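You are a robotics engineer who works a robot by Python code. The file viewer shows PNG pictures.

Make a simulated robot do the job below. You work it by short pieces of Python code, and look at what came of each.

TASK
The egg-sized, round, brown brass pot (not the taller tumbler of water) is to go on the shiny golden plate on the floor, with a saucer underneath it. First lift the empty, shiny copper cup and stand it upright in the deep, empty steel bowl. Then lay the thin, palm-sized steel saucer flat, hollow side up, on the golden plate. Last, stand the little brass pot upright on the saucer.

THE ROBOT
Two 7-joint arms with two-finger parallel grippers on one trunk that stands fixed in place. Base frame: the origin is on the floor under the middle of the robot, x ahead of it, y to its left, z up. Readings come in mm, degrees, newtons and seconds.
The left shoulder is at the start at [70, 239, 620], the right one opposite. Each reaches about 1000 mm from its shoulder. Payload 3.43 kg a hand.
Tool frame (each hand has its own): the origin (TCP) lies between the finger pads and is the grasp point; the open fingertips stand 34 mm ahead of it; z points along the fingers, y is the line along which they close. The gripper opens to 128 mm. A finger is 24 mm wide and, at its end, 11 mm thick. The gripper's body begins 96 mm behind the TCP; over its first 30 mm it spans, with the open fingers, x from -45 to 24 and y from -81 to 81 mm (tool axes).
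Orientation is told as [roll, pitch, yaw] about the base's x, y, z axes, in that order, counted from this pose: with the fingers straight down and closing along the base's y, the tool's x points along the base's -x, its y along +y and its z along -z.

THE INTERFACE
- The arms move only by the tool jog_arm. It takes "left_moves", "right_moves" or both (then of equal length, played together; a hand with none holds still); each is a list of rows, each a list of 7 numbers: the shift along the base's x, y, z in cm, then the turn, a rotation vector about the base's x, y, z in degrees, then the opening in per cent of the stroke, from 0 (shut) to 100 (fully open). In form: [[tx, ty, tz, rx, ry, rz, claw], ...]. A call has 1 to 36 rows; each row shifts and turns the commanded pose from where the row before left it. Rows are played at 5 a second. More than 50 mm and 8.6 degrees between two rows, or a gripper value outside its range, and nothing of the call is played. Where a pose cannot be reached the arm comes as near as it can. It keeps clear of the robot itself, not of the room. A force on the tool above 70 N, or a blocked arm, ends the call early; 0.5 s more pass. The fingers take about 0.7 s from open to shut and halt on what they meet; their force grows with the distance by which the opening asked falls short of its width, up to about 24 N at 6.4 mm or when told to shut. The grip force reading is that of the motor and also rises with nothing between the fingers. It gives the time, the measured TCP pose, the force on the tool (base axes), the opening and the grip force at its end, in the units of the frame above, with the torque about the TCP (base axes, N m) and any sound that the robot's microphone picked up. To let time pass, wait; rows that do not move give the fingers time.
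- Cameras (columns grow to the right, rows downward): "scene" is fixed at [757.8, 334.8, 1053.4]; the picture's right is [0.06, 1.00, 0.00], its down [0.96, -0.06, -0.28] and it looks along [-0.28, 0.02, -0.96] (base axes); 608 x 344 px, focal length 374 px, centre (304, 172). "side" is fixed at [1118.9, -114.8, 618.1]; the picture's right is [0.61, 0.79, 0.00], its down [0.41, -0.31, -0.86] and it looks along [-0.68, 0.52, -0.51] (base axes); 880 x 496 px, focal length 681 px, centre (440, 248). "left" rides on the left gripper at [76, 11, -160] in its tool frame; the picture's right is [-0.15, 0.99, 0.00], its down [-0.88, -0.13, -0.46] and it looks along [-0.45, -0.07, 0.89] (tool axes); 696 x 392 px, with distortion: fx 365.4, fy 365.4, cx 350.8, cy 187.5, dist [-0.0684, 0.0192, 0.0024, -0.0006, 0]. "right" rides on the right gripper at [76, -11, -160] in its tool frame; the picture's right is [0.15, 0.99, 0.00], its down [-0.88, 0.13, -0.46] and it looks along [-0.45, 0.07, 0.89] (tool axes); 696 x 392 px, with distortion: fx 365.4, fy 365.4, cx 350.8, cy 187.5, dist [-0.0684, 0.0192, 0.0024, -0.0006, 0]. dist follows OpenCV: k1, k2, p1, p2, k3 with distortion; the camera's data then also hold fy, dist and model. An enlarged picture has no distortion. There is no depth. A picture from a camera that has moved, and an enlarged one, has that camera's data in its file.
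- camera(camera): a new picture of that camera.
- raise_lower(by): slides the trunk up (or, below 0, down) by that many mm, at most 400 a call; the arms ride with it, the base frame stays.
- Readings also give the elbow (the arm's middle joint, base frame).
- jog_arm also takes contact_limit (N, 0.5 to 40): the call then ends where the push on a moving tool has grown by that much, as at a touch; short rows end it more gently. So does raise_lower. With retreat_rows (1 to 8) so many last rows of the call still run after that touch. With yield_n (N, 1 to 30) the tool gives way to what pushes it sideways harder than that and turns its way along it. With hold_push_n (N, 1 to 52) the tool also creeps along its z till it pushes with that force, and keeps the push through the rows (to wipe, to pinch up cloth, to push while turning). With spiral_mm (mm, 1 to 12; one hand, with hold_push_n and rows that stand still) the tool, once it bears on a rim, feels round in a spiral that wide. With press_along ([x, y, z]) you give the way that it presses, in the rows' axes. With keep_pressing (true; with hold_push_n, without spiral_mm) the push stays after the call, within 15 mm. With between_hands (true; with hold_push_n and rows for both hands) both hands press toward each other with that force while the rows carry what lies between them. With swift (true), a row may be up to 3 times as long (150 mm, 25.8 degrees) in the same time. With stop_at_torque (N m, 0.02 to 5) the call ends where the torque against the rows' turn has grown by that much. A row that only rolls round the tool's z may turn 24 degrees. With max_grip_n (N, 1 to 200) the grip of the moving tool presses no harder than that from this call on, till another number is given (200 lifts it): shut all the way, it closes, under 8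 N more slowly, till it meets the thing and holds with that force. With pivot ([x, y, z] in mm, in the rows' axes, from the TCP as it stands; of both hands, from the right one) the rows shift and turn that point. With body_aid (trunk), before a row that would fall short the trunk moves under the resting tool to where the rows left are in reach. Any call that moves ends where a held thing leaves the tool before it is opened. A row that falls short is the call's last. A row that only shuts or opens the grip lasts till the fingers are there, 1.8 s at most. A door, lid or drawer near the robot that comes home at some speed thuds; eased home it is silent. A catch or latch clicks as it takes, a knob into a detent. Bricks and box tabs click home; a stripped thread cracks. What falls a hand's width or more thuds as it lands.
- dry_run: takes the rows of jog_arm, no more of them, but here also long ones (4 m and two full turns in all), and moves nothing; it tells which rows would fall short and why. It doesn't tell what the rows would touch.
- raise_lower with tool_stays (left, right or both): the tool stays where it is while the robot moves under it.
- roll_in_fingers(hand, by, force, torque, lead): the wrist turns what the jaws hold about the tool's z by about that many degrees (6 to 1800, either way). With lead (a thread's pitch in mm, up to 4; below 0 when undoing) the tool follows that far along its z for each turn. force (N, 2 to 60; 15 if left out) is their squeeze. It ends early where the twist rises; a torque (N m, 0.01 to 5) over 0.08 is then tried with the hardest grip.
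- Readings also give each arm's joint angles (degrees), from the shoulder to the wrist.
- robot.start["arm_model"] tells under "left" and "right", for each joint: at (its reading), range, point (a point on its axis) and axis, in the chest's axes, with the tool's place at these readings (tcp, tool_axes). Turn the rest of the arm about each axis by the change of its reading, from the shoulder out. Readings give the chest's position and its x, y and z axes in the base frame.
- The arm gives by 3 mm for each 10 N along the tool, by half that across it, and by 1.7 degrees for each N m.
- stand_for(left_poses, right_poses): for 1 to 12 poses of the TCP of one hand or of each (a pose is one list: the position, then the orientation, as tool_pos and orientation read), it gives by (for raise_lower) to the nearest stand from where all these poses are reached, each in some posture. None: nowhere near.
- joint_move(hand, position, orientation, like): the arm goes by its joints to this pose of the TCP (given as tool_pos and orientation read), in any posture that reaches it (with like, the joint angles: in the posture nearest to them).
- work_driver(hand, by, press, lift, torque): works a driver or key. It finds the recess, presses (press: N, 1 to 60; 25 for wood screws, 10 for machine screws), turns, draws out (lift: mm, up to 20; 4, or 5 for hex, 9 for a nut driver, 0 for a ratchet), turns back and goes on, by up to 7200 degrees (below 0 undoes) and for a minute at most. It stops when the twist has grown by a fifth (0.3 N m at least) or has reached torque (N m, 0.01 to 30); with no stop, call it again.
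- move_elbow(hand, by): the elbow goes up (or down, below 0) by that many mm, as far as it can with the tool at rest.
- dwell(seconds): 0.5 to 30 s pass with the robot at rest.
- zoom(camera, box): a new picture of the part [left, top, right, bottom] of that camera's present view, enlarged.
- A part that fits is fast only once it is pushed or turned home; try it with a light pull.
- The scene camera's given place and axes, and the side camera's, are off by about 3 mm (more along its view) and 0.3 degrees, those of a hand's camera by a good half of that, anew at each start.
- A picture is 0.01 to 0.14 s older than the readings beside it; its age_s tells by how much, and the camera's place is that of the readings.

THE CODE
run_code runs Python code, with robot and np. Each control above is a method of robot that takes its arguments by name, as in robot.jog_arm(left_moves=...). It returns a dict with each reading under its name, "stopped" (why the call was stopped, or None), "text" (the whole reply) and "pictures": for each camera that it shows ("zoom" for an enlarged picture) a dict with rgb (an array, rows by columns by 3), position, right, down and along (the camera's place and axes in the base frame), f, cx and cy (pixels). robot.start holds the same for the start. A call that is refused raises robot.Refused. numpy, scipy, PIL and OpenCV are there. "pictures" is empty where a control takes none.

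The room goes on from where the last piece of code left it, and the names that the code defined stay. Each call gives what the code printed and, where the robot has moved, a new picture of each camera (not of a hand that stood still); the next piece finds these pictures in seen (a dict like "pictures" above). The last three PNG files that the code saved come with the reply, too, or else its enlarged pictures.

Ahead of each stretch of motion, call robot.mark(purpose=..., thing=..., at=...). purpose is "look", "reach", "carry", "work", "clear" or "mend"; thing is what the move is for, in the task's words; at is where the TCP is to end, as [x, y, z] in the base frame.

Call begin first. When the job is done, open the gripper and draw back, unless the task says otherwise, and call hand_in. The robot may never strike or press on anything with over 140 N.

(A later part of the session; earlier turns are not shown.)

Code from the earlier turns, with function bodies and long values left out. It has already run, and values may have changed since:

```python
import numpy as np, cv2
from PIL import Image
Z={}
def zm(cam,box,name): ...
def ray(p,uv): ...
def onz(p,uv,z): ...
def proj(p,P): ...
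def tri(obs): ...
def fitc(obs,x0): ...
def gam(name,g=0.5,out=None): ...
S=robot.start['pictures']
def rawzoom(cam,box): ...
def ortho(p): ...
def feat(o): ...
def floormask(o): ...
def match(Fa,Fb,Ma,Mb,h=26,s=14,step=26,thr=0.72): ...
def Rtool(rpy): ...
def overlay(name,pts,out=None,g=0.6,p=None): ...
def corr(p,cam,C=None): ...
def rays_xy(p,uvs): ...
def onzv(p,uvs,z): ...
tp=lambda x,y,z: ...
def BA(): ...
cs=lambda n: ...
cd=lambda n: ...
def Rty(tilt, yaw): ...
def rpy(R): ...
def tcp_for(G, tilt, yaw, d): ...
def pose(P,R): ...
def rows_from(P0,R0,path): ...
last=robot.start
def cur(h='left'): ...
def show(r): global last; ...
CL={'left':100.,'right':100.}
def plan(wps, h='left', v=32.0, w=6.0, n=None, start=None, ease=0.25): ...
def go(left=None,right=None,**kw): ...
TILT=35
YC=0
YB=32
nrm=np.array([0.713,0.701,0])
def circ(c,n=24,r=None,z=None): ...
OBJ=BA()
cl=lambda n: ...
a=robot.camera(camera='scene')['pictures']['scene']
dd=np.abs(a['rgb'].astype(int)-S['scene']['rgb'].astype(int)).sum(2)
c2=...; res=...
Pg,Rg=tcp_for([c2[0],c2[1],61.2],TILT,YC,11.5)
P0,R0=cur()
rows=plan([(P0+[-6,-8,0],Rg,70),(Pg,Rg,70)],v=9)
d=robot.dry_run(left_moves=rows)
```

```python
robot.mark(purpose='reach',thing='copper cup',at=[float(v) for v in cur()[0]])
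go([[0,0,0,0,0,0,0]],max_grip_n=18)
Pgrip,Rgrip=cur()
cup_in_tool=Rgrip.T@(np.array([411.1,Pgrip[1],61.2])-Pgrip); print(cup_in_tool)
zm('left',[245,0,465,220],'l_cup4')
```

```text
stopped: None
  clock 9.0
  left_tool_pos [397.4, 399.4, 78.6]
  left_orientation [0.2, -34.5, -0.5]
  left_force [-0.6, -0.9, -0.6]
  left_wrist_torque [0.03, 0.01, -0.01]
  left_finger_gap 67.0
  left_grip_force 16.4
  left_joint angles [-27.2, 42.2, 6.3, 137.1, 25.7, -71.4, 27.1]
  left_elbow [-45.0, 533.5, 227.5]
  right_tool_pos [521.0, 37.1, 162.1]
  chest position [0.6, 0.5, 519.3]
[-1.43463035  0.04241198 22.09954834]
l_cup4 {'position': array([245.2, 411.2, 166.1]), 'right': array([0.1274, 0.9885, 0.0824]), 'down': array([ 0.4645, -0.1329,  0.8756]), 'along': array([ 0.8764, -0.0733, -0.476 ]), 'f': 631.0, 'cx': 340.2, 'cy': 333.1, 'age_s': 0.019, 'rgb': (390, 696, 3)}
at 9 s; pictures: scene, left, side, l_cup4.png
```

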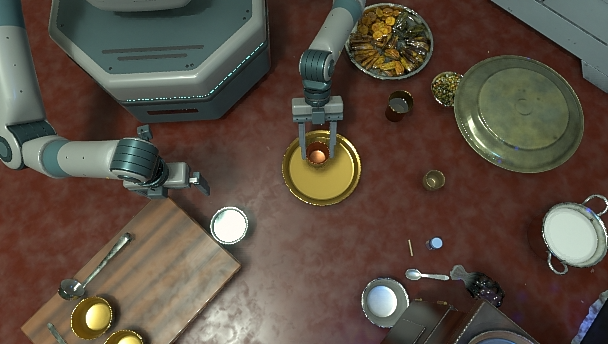

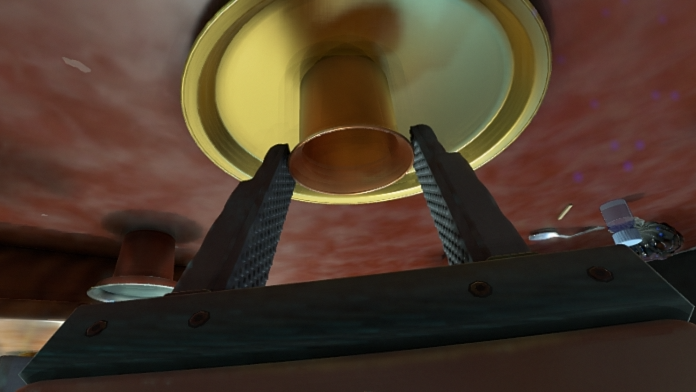

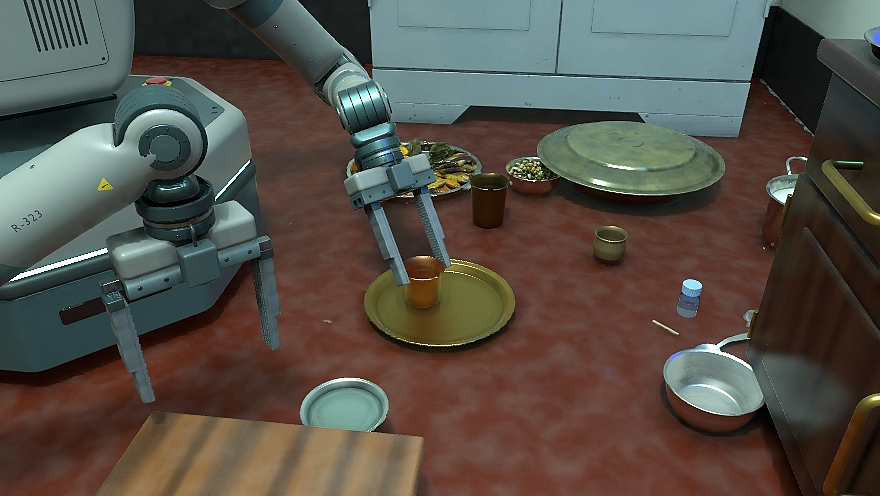

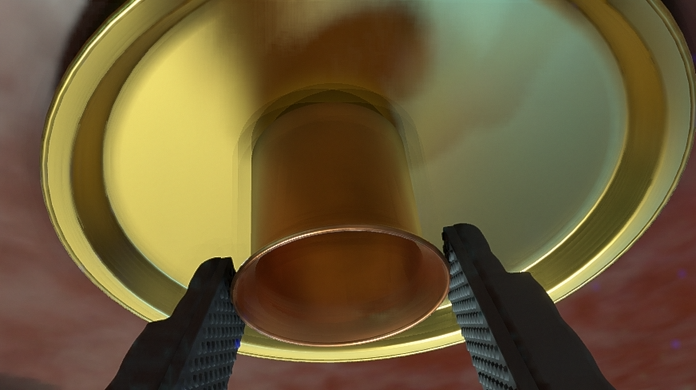

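```python
GB=np.r_[OBJ['bowl'][:2],61]-nrm*6
Rb=Rty(34.6,YB); Pb=GB-Rb@cup_in_tool
P0,R0=cur()
Pab=Pb-nrm*22+[0,0,72]
rows=plan([(P0+[8,2,40],R0,0),(P0+[70,22,78],Rty(34.6,4),0),(Pab,Rb,0)],v=36)
d=robot.dry_run(left_moves=rows); print(len(rows),d['text'],Pb,Pab)
if 'every row is in reach' in d['text']:
    robot.mark(purpose='carry',thing='copper cup',at=[float(v) for v in Pb])
    go(rows)
    zm('scene',[340,255,440,344],'sc_b2'); zm('side',[620,270,800,450],'sd_b2'); zm('left',[230,0,480,250],'l_b2')
```

```text
17 every row is in reach [802.95509112 530.88793104  78.3762961 ] [787.26909112 515.46593104 150.3762961 ]
stopped: None
  clock 13.1
  left_tool_pos [789.3, 514.0, 150.1]
  left_orientation [0.0, -34.8, 32.2]
  left_force [-0.1, 1.4, -1.4]
  left_wrist_torque [-0.01, 0.01, -0.02]
  left_finger_gap 67.0
  left_grip_force 16.8
  left_joint angles [42.4, 30.0, -15.3, 71.9, 14.5, -80.1, 34.2]
  left_elbow [345.4, 446.6, 265.5]
  right_tool_pos [521.0, 37.1, 162.1]
  chest position [2.5, 0.2, 519.2]
sc_b2 {'position': array([ 757.8,  334.8, 1053.4]), 'right': array([0.0624, 0.998 , 0.    ]), 'down': array([ 0.9583, -0.06  , -0.2793]), 'along': array([-0.2787,  0.0174, -0.9602]), 'f': 1445.3, 'cx': -28.4, 'cy': -320.8, 'age_s': 0.106, 'rgb': (344, 608, 3)}
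sd_b2 {'position': array([1118.9, -114.8,  618.1]), 'right': array([0.6102, 0.7922, 0.    ]), 'down': array([ 0.4073, -0.3137, -0.8577]), 'along': array([-0.6795,  0.5234, -0.5141]), 'f': 1877.6, 'cx': -304.0, 'cy': -60.6, 'age_s': 0.075, 'rgb': (496, 880, 3)}
l_b2 {'position': array([653.5, 442.9, 237.1]), 'right': array([-0.424 ,  0.902 ,  0.0822]), 'down': array([0.4606, 0.1365, 0.8771]), 'along': array([ 0.7798,  0.4097, -0.4733]), 'f': 555.5, 'cx': 341.0, 'cy': 293.7, 'age_s': 0.032, 'rgb': (390, 696, 3)}
at 13 s; pictures: scene, left, side, sc_b2.png, sd_b2.png, l_b2.png
```

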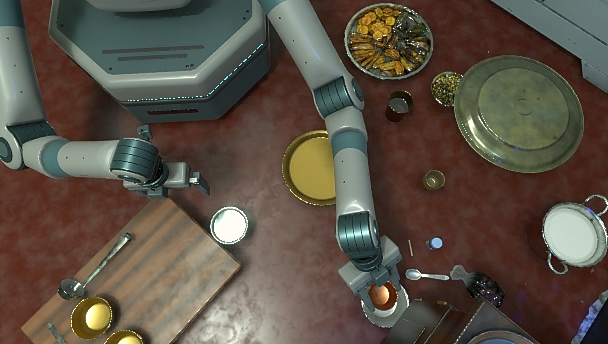

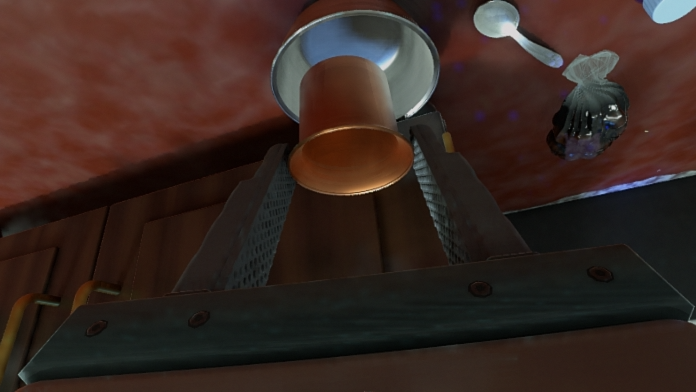

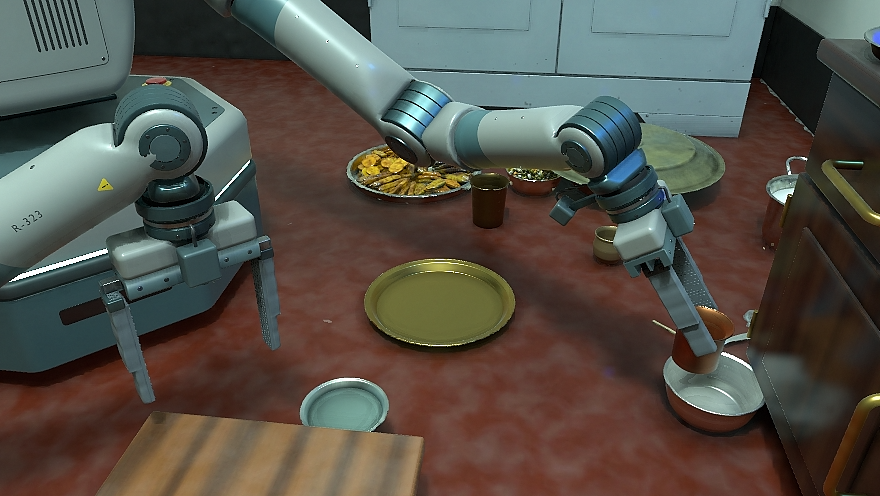

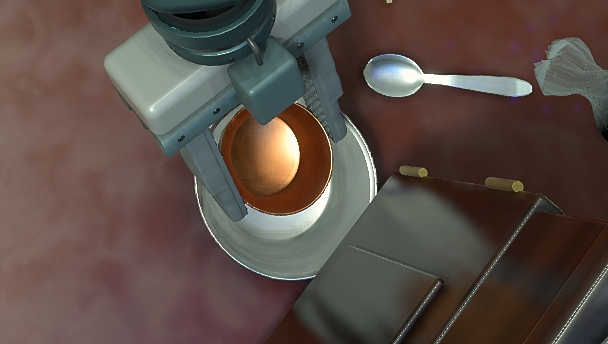

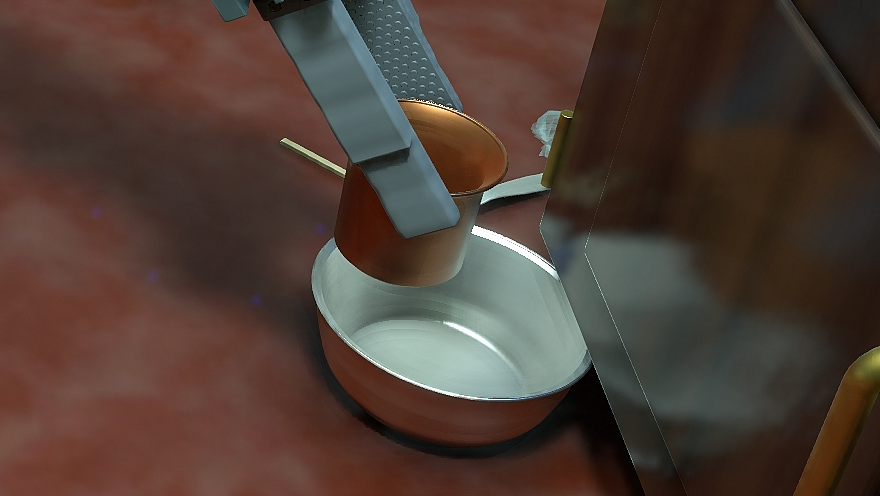

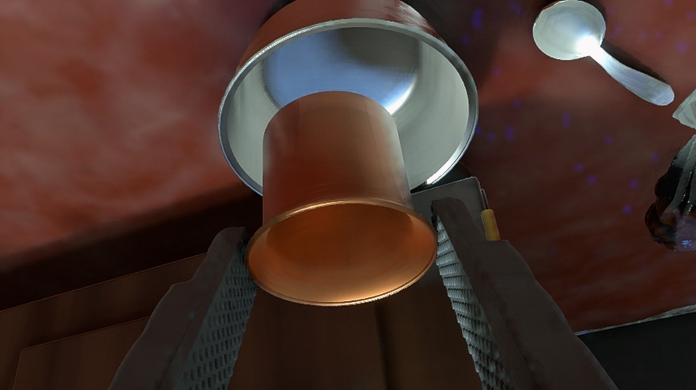

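```python
print('bowl by hand cam',fitc([(cl('l_b2'),[(218,125),(355,18),(479,103),(245,65),(440,42),(455,165),(245,180)]),(cd('sd_b2'),[(311,280),(500,402),(590,368),(375,362),(540,255)])],[820,542,49,60]))
print('cup by fixed',fitc([(cs('sc_b2'),[(333,158),(277,215),(218,150),(245,104),(318,120)]),(cd('sd_b2'),[(508,163),(410,99),(470,195),(480,125)])],[800,520,133,34]))
P0,R0=cur(); print('cup by arm',P0+R0@cup_in_tool)
print('door corner',tri([(cs('sc_b2'),(392,175)),(cd('sd_b2'),(540,229)),(cl('l_b2'),(476,177))]))
overlay('l_b2',np.vstack([circ(OBJ['bowl']),circ(np.r_[P0+R0@cup_in_tool,34])]),p=cl('l_b2'))
```

```text
bowl by hand cam (array([819.7, 542.2,  48.8,  60.1]), array([ 0.1, -0. , -0.1, -0.3, -0.8,  0.1, -0.7,  1.2,  0.8, -0.1, -0.4,
        0.3]))
cup by fixed (array([798.3, 520.5, 133.3,  34.5]), array([ 0.7, -0.1,  0.4, -0.3, -0.3,  0.2,  0.2, -0.2, -0.6]))
cup by arm [800.94687531 521.38454973 132.77173636]
door corner (array([818.45491791, 612.07584141,  54.95414936]), [array([ 0.5, -1.7]), array([ 1.3, -0.1]), array([-2.1, -0.1])])
at 13 s; pictures: l_b2_o.png
```

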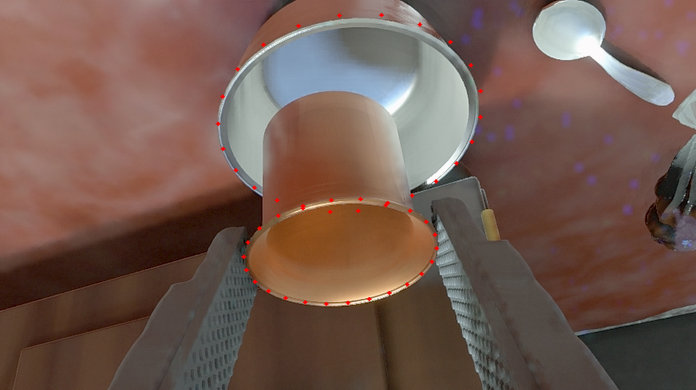

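```python
GB=np.array([820.3,542.5,61])-nrm*4.5
Pb=GB-Rb@cup_in_tool
robot.mark(purpose='carry',thing='copper cup',at=[float(v) for v in Pb])
rows=plan([(Pb-nrm*4+[0,0,50],Rb,0),(Pb+[0,0,10],Rb,0)],v=16)
r=go(rows)
if not r['stopped']:
    r=go([[0,0,-0.2,0,0,0,0]]*7,contact_limit=2.5); print(r['text'][:400])
P0,R0=cur(); print('cup by arm',P0+R0@cup_in_tool)
zm('scene',[340,255,440,344],'sc_b3'); zm('side',[620,290,800,450],'sd_b3'); zm('left',[200,0,500,250],'l_b3')
```

```text
stopped: None
  clock 15.2
  left_tool_pos [805.2, 531.9, 87.2]
  left_orientation [0.0, -34.8, 32.2]
  left_force [-0.3, -0.2, -1.4]
  left_wrist_torque [-0.02, 0.03, -0.01]
  left_finger_gap 67.0
  left_grip_force 16.6
  left_joint angles [42.9, 27.9, -15.7, 59.3, 13.4, -68.6, 32.2]
  left_elbow [356.6, 431.8, 264.2]
  right_tool_pos [521.0, 37.0, 162.0]
  chest position [2.6, 0.2, 519.2]
stopped: stopped in row 7 (left hand): the force on the tool changed by as much as was asked; the commanded pose now lies on the row's line, as far along as the tool got
  clock 17.4
  left_tool_pos [803.8, 532.4, 77.7]
  left_orientation [0.0, -34.8, 32.2]
  left_force [0.0, 0.4, 0.6]
  left_wrist_torque [0.04, 0.0, -0.02]
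  left_finger_gap 67.0
  left_grip_force 16.2
  left_joint angles [42.6, 27.6, -15.7, 58.3, 13.1, -67.3, 32.3]
  left_elbow [354.0, 430.0, 258.0]
  right_tool_pos [521.0, 37.0, 161.9]
  chest position [2.5, 0.1, 519.1]
clock: 17.4
left_tool_pos: [803.8, 532.4, 77.7]
left_orientation: [0.0, -34.8, 32.2]
left_force: [0.0, 0.4, 0.6]
left_wrist_torque: [0.04, 0.0, -0.02]
left_finger_gap: 67.0
left_grip_force: 16.2
left_joint angles: [42.6, 27.6, -15.7, 58.3, 13.1, -67.3, 32.3]
left_elbow: [354.0, 430.0, 258.0]
right_tool_pos: [521.0, 37.0, 161.9]
right_orientation: [-0.1, 0.1, -0.1]
right_force: [-0.2, -0.3, -0.2]
r
cup by arm [815.44687531 539.78454973  60.37173636]
sc_b3 {'position': array([ 757.8,  334.8, 1053.4]), 'right': array([0.0624, 0.998 , 0.    ]), 'down': array([ 0.9583, -0.06  , -0.2793]), 'along': array([-0.2787,  0.0174, -0.9602]), 'f': 1445.3, 'cx': -28.4, 'cy': -320.8, 'age_s': 0.119, 'rgb': (344, 608, 3)}
sd_b3 {'position': array([1118.9, -114.8,  618.1]), 'right': array([0.6102, 0.7922, 0.    ]), 'down': array([ 0.4073, -0.3137, -0.8577]), 'along': array([-0.6795,  0.5234, -0.5141]), 'f': 2112.3, 'cx': -397.0, 'cy': -130.2, 'age_s': 0.088, 'rgb': (496, 880, 3)}
l_b3 {'position': array([669.7, 460.6, 165.2]), 'right': array([-0.4233,  0.9022,  0.0826]), 'down': array([0.4602, 0.1356, 0.8774]), 'along': array([ 0.7804,  0.4094, -0.4726]), 'f': 553.9, 'cx': 348.9, 'cy': 293.7, 'age_s': 0.045, 'rgb': (390, 696, 3)}
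at 17 s; pictures: scene, left, side, sc_b3.png, sd_b3.png, l_b3.png
```

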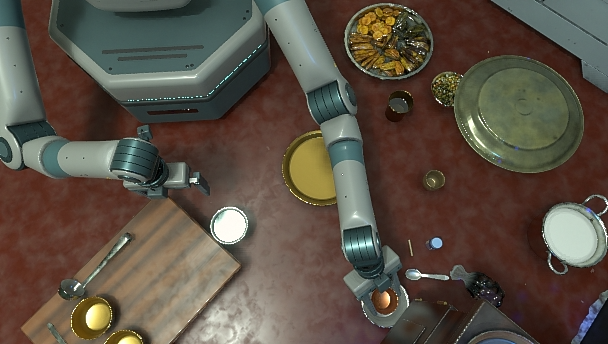

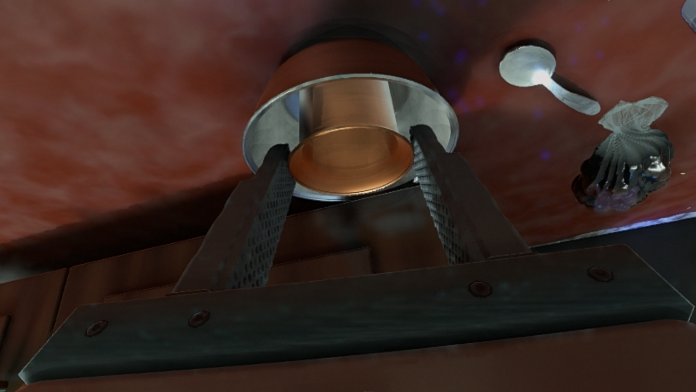

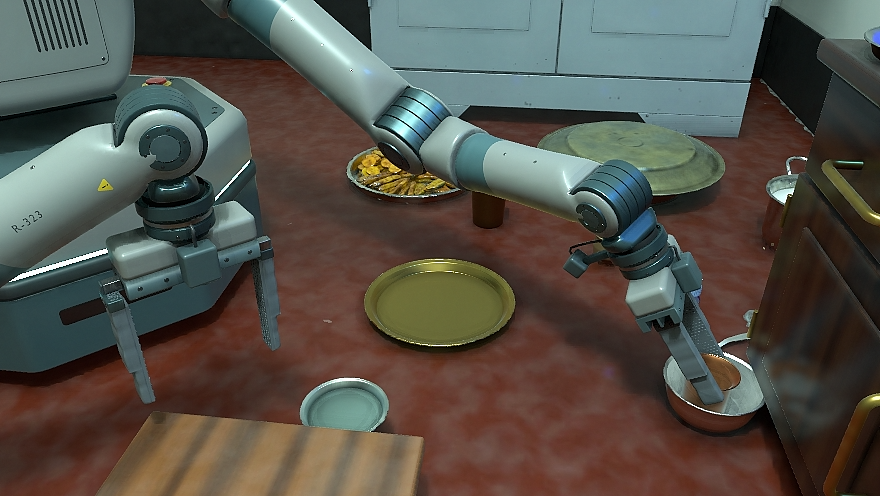

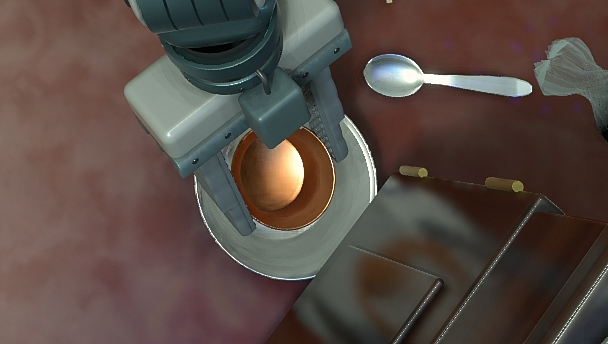

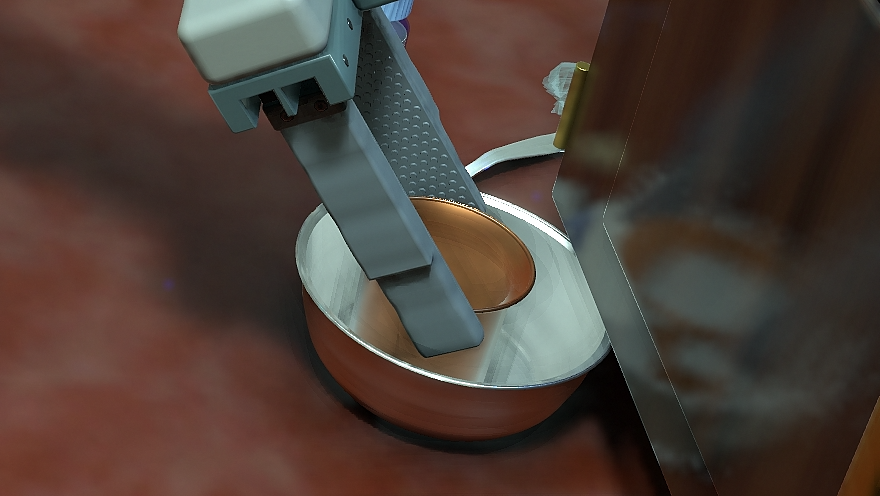

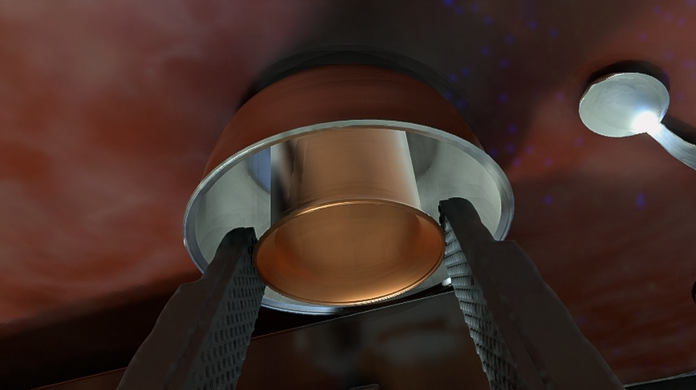

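```python
P0,R0=cur()
SAU=np.array([600.3,149.7,67.6]); YS=-35
Ps,Rs=tcp_for(SAU,0,YS,7.5)
Pup=P0-R0[:,2]*45+[0,0,22]
CL['left']=61
rows1=plan([(P0-R0[:,2]*14+[0,0,10],R0,61),(Pup,R0,61)],v=20)
rows2=plan([(Pup+[-45,-55,25],Rty(28,22),75),(np.array([632,215,165.]),Rty(4,-28),100),(Ps+[0,0,32],Rs,100)],v=36,w=6.5,start=(Pup,R0))
PR,RR=cur('right')
rr=plan([(PR+[-5,-140,50],RR,100)],h='right',v=28)
rr2=rr+[[0,0,0,0,0,0,100]]*(len(rows2)-len(rr))
d=robot.dry_run(left_moves=rows1+rows2,right_moves=[[0,0,0,0,0,0,100]]*len(rows1)+rr2); print(len(rows1),len(rows2),len(rr),d['text'])
print(np.round(rows2,1))
```

```text
5 18 8 every row is in reach
[[ -0.4  -0.4   0.3  -0.3   0.5  -0.9  62.2]
 [ -0.9  -1.    0.6  -0.6   1.1  -1.8  64.7]
 [ -1.3  -1.5   0.9  -0.9   1.7  -2.8  68.6]
 [ -1.6  -2.1   0.7  -1.2   2.3  -3.8  73.8]
 [ -1.5  -2.5   0.1  -0.2   2.6  -5.1  77.1]
 [ -1.3  -2.6   0.1   0.1   2.6  -5.3  79.8]
 [ -1.2  -2.6   0.1   0.1   2.6  -5.3  82.5]
 [ -1.1  -2.7   0.    0.1   2.6  -5.3  85.1]
 [ -1.   -2.7   0.    0.1   2.6  -5.3  87.8]
 [ -1.   -2.7   0.    0.1   2.6  -5.3  90.5]
 [ -1.   -2.7   0.    0.1   2.6  -5.3  93.2]
 [ -1.   -2.7   0.    0.1   2.6  -5.3  95.8]
 [ -1.1  -2.7   0.    0.1   2.6  -5.3  98.5]
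 [ -1.2  -2.6  -0.2   0.4   2.1  -4.2 100. ]
 [ -1.1  -2.2  -1.2   0.7   1.2  -2.4 100. ]
 [ -0.8  -1.6  -1.3   0.5   0.9  -1.8 100. ]
 [ -0.5  -1.1  -0.8   0.3   0.6  -1.1 100. ]
 [ -0.2  -0.5  -0.4   0.2   0.3  -0.5 100. ]]
at 17 s; pictures: scene, side
```

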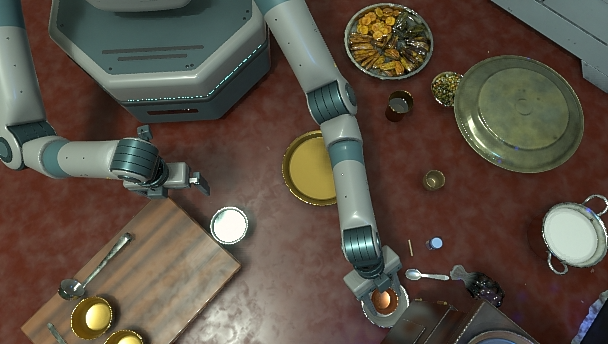

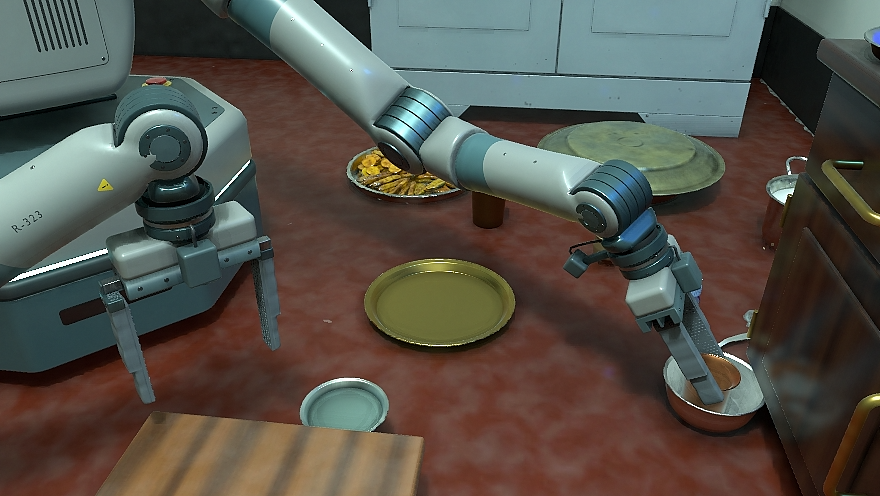

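```python
robot.mark(purpose='clear',thing='copper cup',at=[float(v) for v in Pup])
r=go([[0,0,0,0,0,0,61],[0,0,0,0,0,0,61]]+rows1)
if not r['stopped']:
    rows2=plan([(Pup+[-45,-55,25],Rty(28,22),75),(np.array([632,215,165.]),Rty(4,-28),100),(Ps+[0,0,32],Rs,100)],v=36,w=6.5)
    rr2=rr+[[0,0,0,0,0,0,100]]*(len(rows2)-len(rr))
    robot.mark(purpose='reach',thing='steel saucer',at=[float(v) for v in Ps])
    go(rows2,rr2)
    zm('left',[200,20,500,260],'l_s2'); zm('side',[280,320,420,440],'sd_s2'); zm('side',[640,300,800,450],'sd_b4')
    overlay('l_s2',circ(np.r_[SAU,50]),p=cl('l_s2'))
    overlay('sd_s2',circ(np.r_[SAU,50]),p=cd('sd_s2'))
```

```text
stopped: None
  clock 19.7
  left_tool_pos [783.7, 519.2, 136.9]
  left_orientation [0.0, -34.7, 32.2]
  left_force [0.2, -0.7, 0.5]
  left_wrist_torque [0.01, 0.0, -0.03]
  left_finger_gap 78.1
  left_grip_force 0.0
  left_joint angles [40.8, 29.9, -14.3, 72.0, 14.2, -78.8, 33.8]
  left_elbow [338.3, 447.8, 255.9]
  right_tool_pos [521.0, 37.0, 162.0]
  chest position [2.5, 0.1, 519.2]
stopped: None
  clock 24.7
  left_tool_pos [599.7, 149.7, 126.6]
  left_orientation [-0.2, -0.1, -35.0]
  left_force [0.9, 0.7, 0.1]
  left_wrist_torque [-0.01, 0.03, -0.03]
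  left_finger_gap 126.0
  left_grip_force 0.1
  left_joint angles [54.2, 27.9, -60.4, 97.6, 59.6, -103.0, 22.8]
  left_elbow [398.6, 412.8, 303.4]
  right_tool_pos [514.5, -102.6, 214.4]
  chest position [3.1, 1.4, 517.7]
l_s2 {'position': array([544.4, 202.6, 286. ]), 'right': array([ 0.6867,  0.7269, -0.0027]), 'down': array([ 0.6468, -0.6094,  0.4586]), 'along': array([ 0.3318, -0.3167, -0.8886]), 'f': 579.1, 'cx': 348.9, 'cy': 273.2, 'age_s': 0.021, 'rgb': (390, 696, 3)}
sd_s2 {'position': array([1118.9, -114.8,  618.1]), 'right': array([0.6102, 0.7922, 0.    ]), 'down': array([ 0.4073, -0.3137, -0.8577]), 'along': array([-0.6795,  0.5234, -0.5141]), 'f': 2816.3, 'cx': 812.0, 'cy': -297.6, 'age_s': 0.065, 'rgb': (496, 880, 3)}
sd_b4 {'position': array([1118.9, -114.8,  618.1]), 'right': array([0.6102, 0.7922, 0.    ]), 'down': array([ 0.4073, -0.3137, -0.8577]), 'along': array([-0.6795,  0.5234, -0.5141]), 'f': 2253.1, 'cx': -485.9, 'cy': -171.9, 'age_s': 0.065, 'rgb': (496, 880, 3)}
at 25 s; pictures: scene, right, left, side, sd_b4.png, l_s2_o.png, sd_s2_o.png
```

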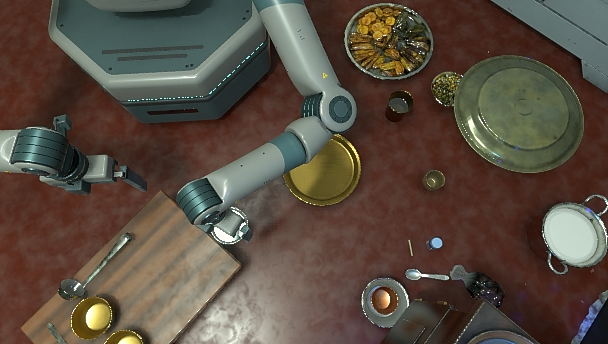

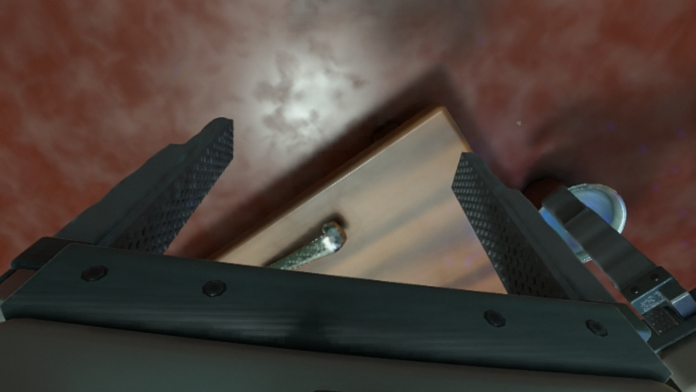

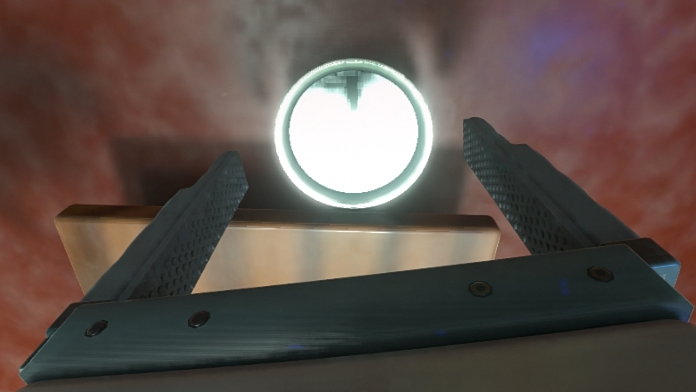

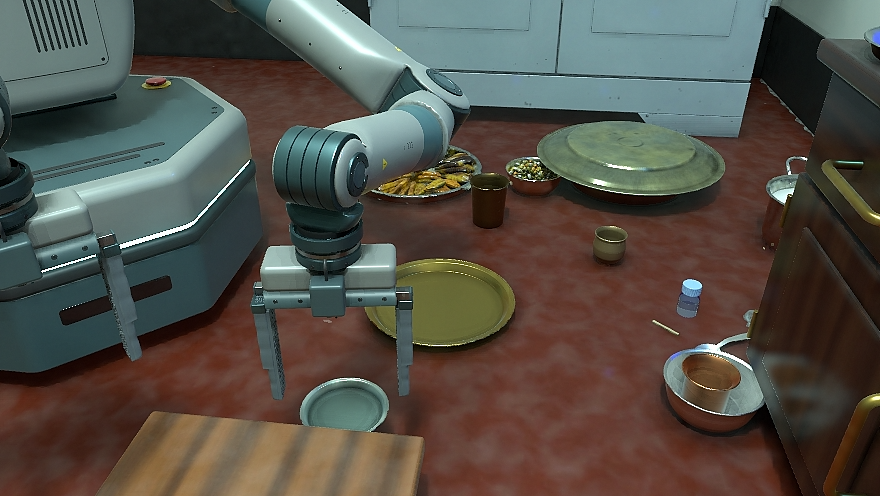

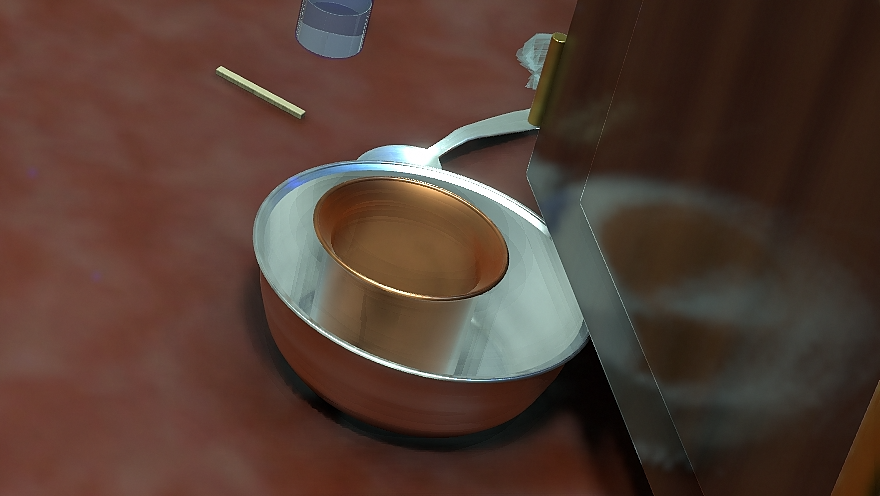

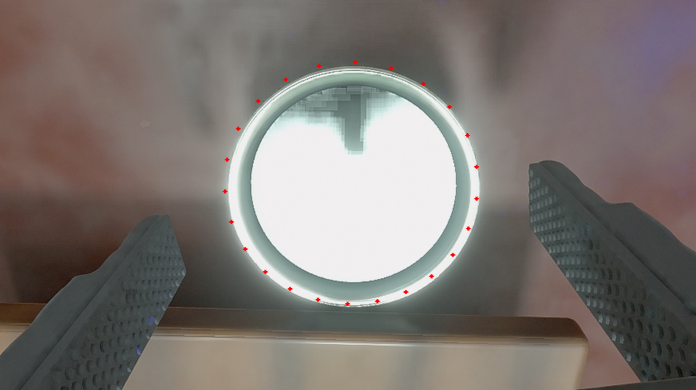

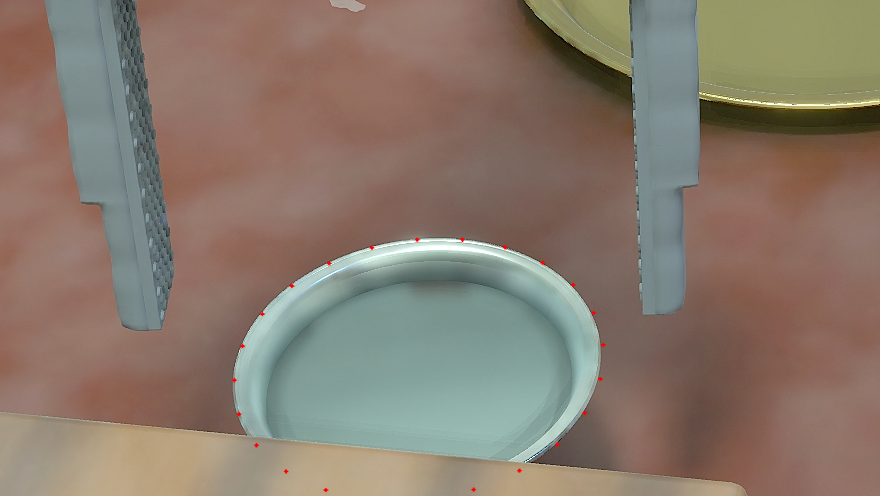

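```python
c,res=fitc([(cl('l_s2'),[(228,187),(355,66),(480,187),(352,307)]),(cd('sd_s2'),[(233,385),(435,238),(601,350),(530,460),(247,433)])],[600,150,67,50]); print(c,res)
c3,res=fitc([(cl('l_s2'),[(251,185),(355,86),(456,185),(353,282)]),(cd('sd_s2'),[(267,405),(440,280),(572,365)])],[600,150,58,42]); print(c3,res)
SAU=np.array([601.2,149.8,67.6])
Ps,Rs=tcp_for(SAU,0,YS,7.5)
robot.mark(purpose='reach',thing='steel saucer',at=[float(v) for v in Ps])
rows=plan([(Ps,Rs,96)],v=6,ease=0.15)
r=go(rows,contact_limit=3); print(Ps)
zm('left',[200,20,500,260],'l_s3'); zm('side',[280,340,420,440],'sd_s3')
```

```text
[601.3 149.2  69.3  49.7] [-0.9  0.3  0.7 -0.1  0.5 -0.2 -0.4 -0.5  0.5]
[601.6 149.2  60.5  41.7] [-0.4  0.2  0.6 -0.1  0.3  0.  -0.6]
stopped: None
  clock 26.8
  left_tool_pos [600.0, 149.6, 94.2]
  left_orientation [0.2, 0.2, -35.0]
  left_force [-1.5, 0.2, 0.5]
  left_wrist_torque [-0.01, 0.03, -0.01]
  left_finger_gap 123.1
  left_grip_force 0.0
  left_joint angles [52.3, 27.4, -61.7, 94.9, 57.2, -100.1, 21.2]
  left_elbow [391.4, 411.6, 290.0]
  right_tool_pos [514.6, -102.6, 214.5]
  chest position [3.1, 1.4, 517.7]
[601.2 149.8  94.1]
l_s3 {'position': array([547.2, 201.1, 252.7]), 'right': array([0.6855, 0.7281, 0.0032]), 'down': array([ 0.6487, -0.6128,  0.4513]), 'along': array([ 0.3306, -0.3072, -0.8923]), 'f': 579.1, 'cx': 348.9, 'cy': 273.2, 'age_s': 0.02, 'rgb': (390, 696, 3)}
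sd_s3 {'position': array([1118.9, -114.8,  618.1]), 'right': array([0.6102, 0.7922, 0.    ]), 'down': array([ 0.4073, -0.3137, -0.8577]), 'along': array([-0.6795,  0.5234, -0.5141]), 'f': 3379.6, 'cx': 886.4, 'cy': -456.3, 'age_s': 0.097, 'rgb': (496, 880, 3)}
at 27 s; pictures: scene, left, side, l_s3.png, sd_s3.png
```

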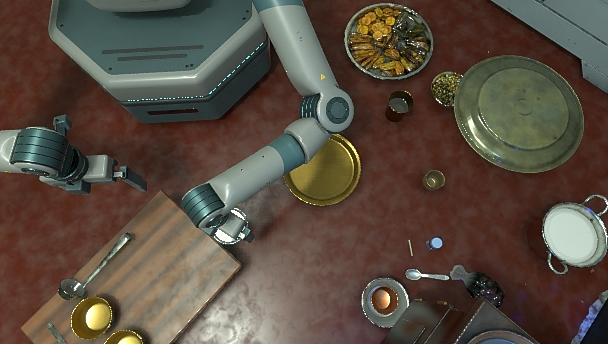

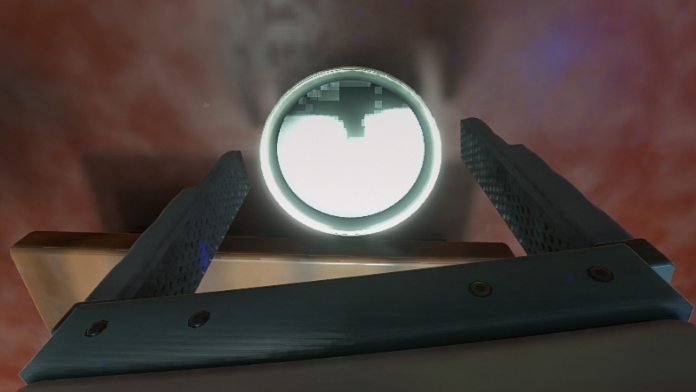

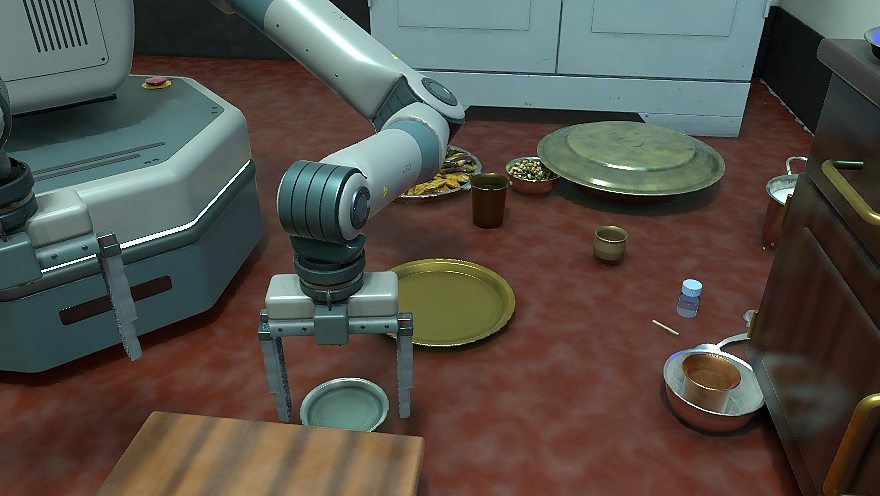

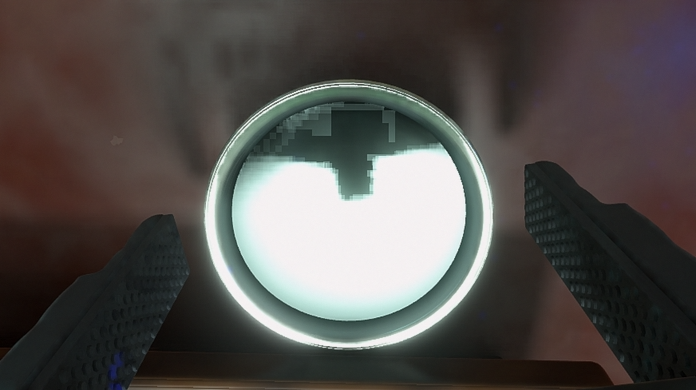

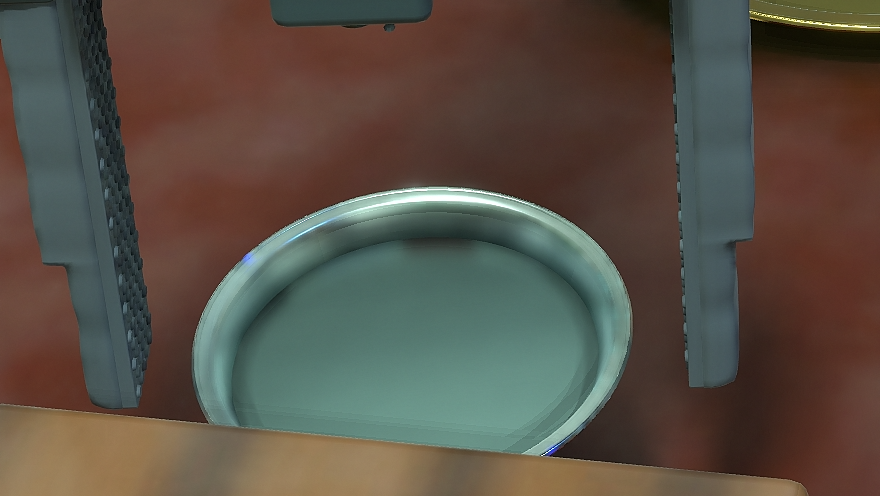

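```python
c,res=fitc([(cl('l_s3'),[(204,214),(349,80),(493,214),(349,350)]),(cd('sd_s3'),[(192,360),(435,186),(633,320),(547,455),(209,422)])],[600,150,67,50]); print(c,res)
P0,R0=cur()
print('rim centre in tool',R0.T@(c[:3]-P0))
tips=np.array([P0+R0@np.array([x,y,34]) for x in(-12,12) for y in(-61.5,61.5)])
print(proj(cd('sd_s3'),tips)); print(proj(cl('l_s3'),tips))
print(tri([(cd('sd_s3'),(137,407)),(cl('l_s3'),(189,272))]),tri([(cd('sd_s3'),(689,386)),(cl('l_s3'),(526,229))]))
```

```text
[601.8 148.9  69.6  49.5] [-1.1 -0.1  0.5 -0.4  0.6  0.4 -0.3 -0.2  0.7]
rim centre in tool [-1.96183578  0.37318171 24.59475423]
[[139.79360128 407.41886793]
 [687.04172514 386.7857195 ]
 [154.37965005 331.17885766]
 [687.23927952 311.56131821]]
[[185.6344951  267.58193518]
 [519.78331991 223.45010885]
 [167.24975292 207.30055768]
 [518.97342859 158.23647622]]
(array([575.96071866,  92.05752217,  61.24734873]), [array([3.3, 0.8]), array([-2. ,  0.4])]) (array([647.01844512, 193.2119164 ,  62.42625414]), [array([ 2.5, -0.8]), array([-1.6,  0.4])])
at 27 s; pictures: none, as the robot has not moved
```

```python
go([[0,0,0,0,0,0,0]],max_grip_n=15)
P0,R0=cur()
zm('left',[200,20,500,260],'l_s4'); zm('side',[280,340,420,440],'sd_s4')
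PLT=np.array([438.9,410.4,0])
for yaw in (-35,-15,0,15):
    Rp=Rty(0,yaw)
    rows=plan([(P0+[-2,2,35],R0,0),(P0+[-45,70,45],Rty(0,-35+(yaw+35)*0.25),0),(PLT+[8,-12,90],Rp,0),(PLT+[0,0,36],Rp,0)],v=32)
    print(yaw,len(rows),robot.dry_run(left_moves=rows)['text'])
```

```text
stopped: None
  clock 27.9
  left_tool_pos [600.3, 149.9, 93.6]
  left_orientation [0.3, 0.0, -35.1]
  left_force [0.0, -0.5, 1.5]
  left_wrist_torque [0.0, 0.0, 0.04]
  left_finger_gap 97.0
  left_grip_force 8.9
  left_joint angles [52.2, 27.5, -61.7, 95.3, 57.0, -100.1, 21.4]
  left_elbow [388.5, 407.8, 292.7]
  right_tool_pos [514.6, -102.5, 214.5]
  chest position [3.1, 1.4, 517.7]
l_s4 {'position': array([545.4, 201.5, 252.5]), 'right': array([0.6877, 0.726 , 0.0038]), 'down': array([ 0.6449, -0.6132,  0.4561]), 'along': array([ 0.3333, -0.3112, -0.8899]), 'f': 579.1, 'cx': 348.9, 'cy': 273.2, 'age_s': 0.035, 'rgb': (390, 696, 3)}
sd_s4 {'position': array([1118.9, -114.8,  618.1]), 'right': array([0.6102, 0.7922, 0.    ]), 'down': array([ 0.4073, -0.3137, -0.8577]), 'along': array([-0.6795,  0.5234, -0.5141]), 'f': 3379.6, 'cx': 886.4, 'cy': -456.3, 'age_s': 0.112, 'rgb': (496, 880, 3)}
-35 17 every row is in reach
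-15 17 every row is in reach
0 17 every row is in reach
15 17 every row is in reach
at 28 s; pictures: scene, left, side, l_s4.png, sd_s4.png
```

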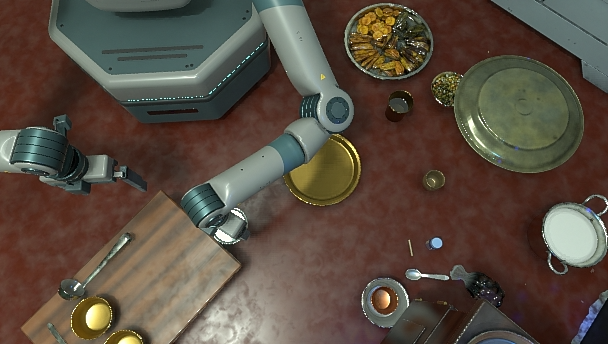

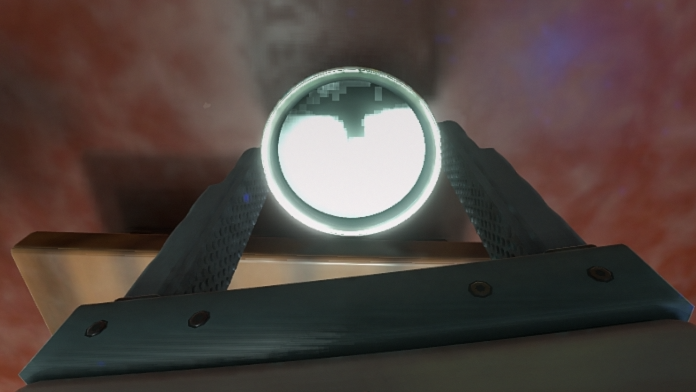

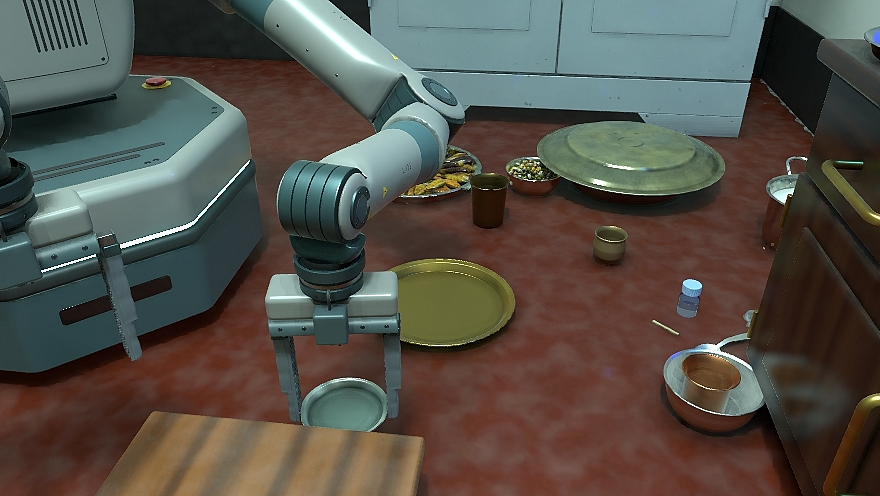

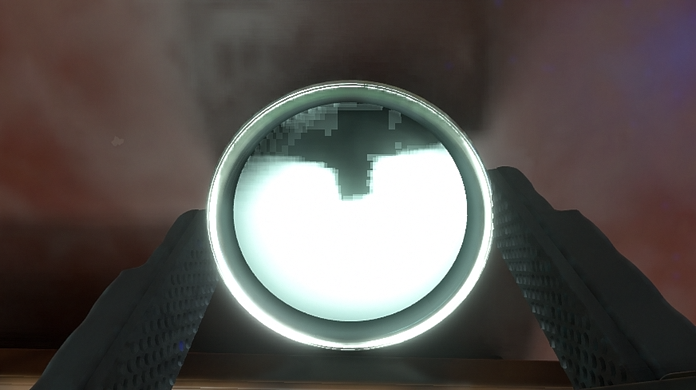

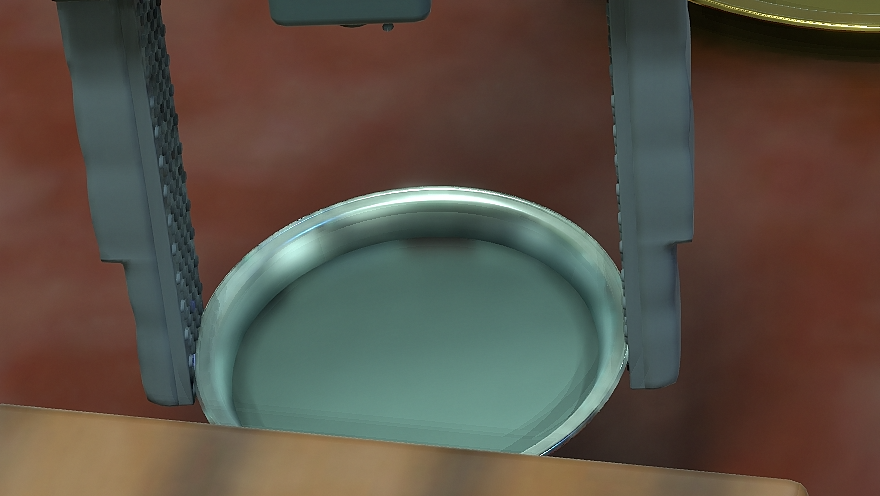

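```python
sau_in_tool=np.array([-1.7,0,25.3])
YP=-10; Rp=Rty(0,YP)
Pp=PLT+[0,0,11.5]-Rp@sau_in_tool
robot.mark(purpose='carry',thing='steel saucer',at=[float(v) for v in Pp])
P0,R0=cur()
rows=[[0,0,0,0,0,0,0]]+plan([(P0+[-2,2,10],Rty(0,-35),0),(P0+[-14,18,34],Rty(0,-34),0),(P0+[-55,85,38],Rty(0,-27),0),(Pp+[10,-16,48],Rty(0,YP-1),0),(Pp+[0,0,11],Rp,0)],v=28)
print(np.round(rows,1)[:6])
go(rows)
zm('left',[150,0,560,280],'l_s5'); zm('side',[355,245,525,355],'sd_s5'); zm('scene',[270,120,380,215],'sc_s5')
```

```text
[[ 0.   0.   0.   0.   0.   0.   0. ]
 [-0.1  0.1  0.5 -0.1  0.1  0.1  0. ]
 [-0.3  0.3  1.1 -0.1  0.1  0.3  0. ]
 [-0.7  0.9  1.5  0.   0.   0.6  0. ]
 [-1.1  1.6  0.4  0.   0.   1.7  0. ]
 [-1.4  2.3  0.2  0.   0.   2.4  0. ]]
stopped: None
  clock 32.1
  left_tool_pos [436.5, 411.6, 48.4]
  left_orientation [-0.3, 0.3, -10.0]
  left_force [0.0, -0.9, -0.4]
  left_wrist_torque [-0.01, -0.02, -0.02]
  left_finger_gap 96.8
  left_grip_force 13.8
  left_joint angles [30.2, 66.8, -55.2, 115.8, 61.9, -79.6, 34.6]
  left_elbow [185.7, 622.6, 361.7]
  right_tool_pos [514.6, -102.3, 214.6]
  chest position [0.9, 1.5, 519.4]
l_s5 {'position': array([366.3, 436.7, 207.2]), 'right': array([ 0.3163,  0.9487, -0.0044]), 'down': array([ 0.8466, -0.2801,  0.4524]), 'along': array([ 0.428 , -0.1469, -0.8918]), 'f': 490.5, 'cx': 341.4, 'cy': 262.7, 'age_s': 0.032, 'rgb': (390, 696, 3)}
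sd_s5 {'position': array([1118.9, -114.8,  618.1]), 'right': array([0.6102, 0.7922, 0.    ]), 'down': array([ 0.4073, -0.3137, -0.8577]), 'along': array([-0.6795,  0.5234, -0.5141]), 'f': 3072.4, 'cx': 440.0, 'cy': 13.5, 'age_s': 0.108, 'rgb': (496, 880, 3)}
sc_s5 {'position': array([ 757.8,  334.8, 1053.4]), 'right': array([0.0624, 0.998 , 0.    ]), 'down': array([ 0.9583, -0.06  , -0.2793]), 'along': array([-0.2787,  0.0174, -0.9602]), 'f': 1354.0, 'cx': 228.0, 'cy': 188.3, 'age_s': 0.073, 'rgb': (344, 608, 3)}
at 32 s; pictures: scene, left, side, l_s5.png, sd_s5.png, sc_s5.png
```

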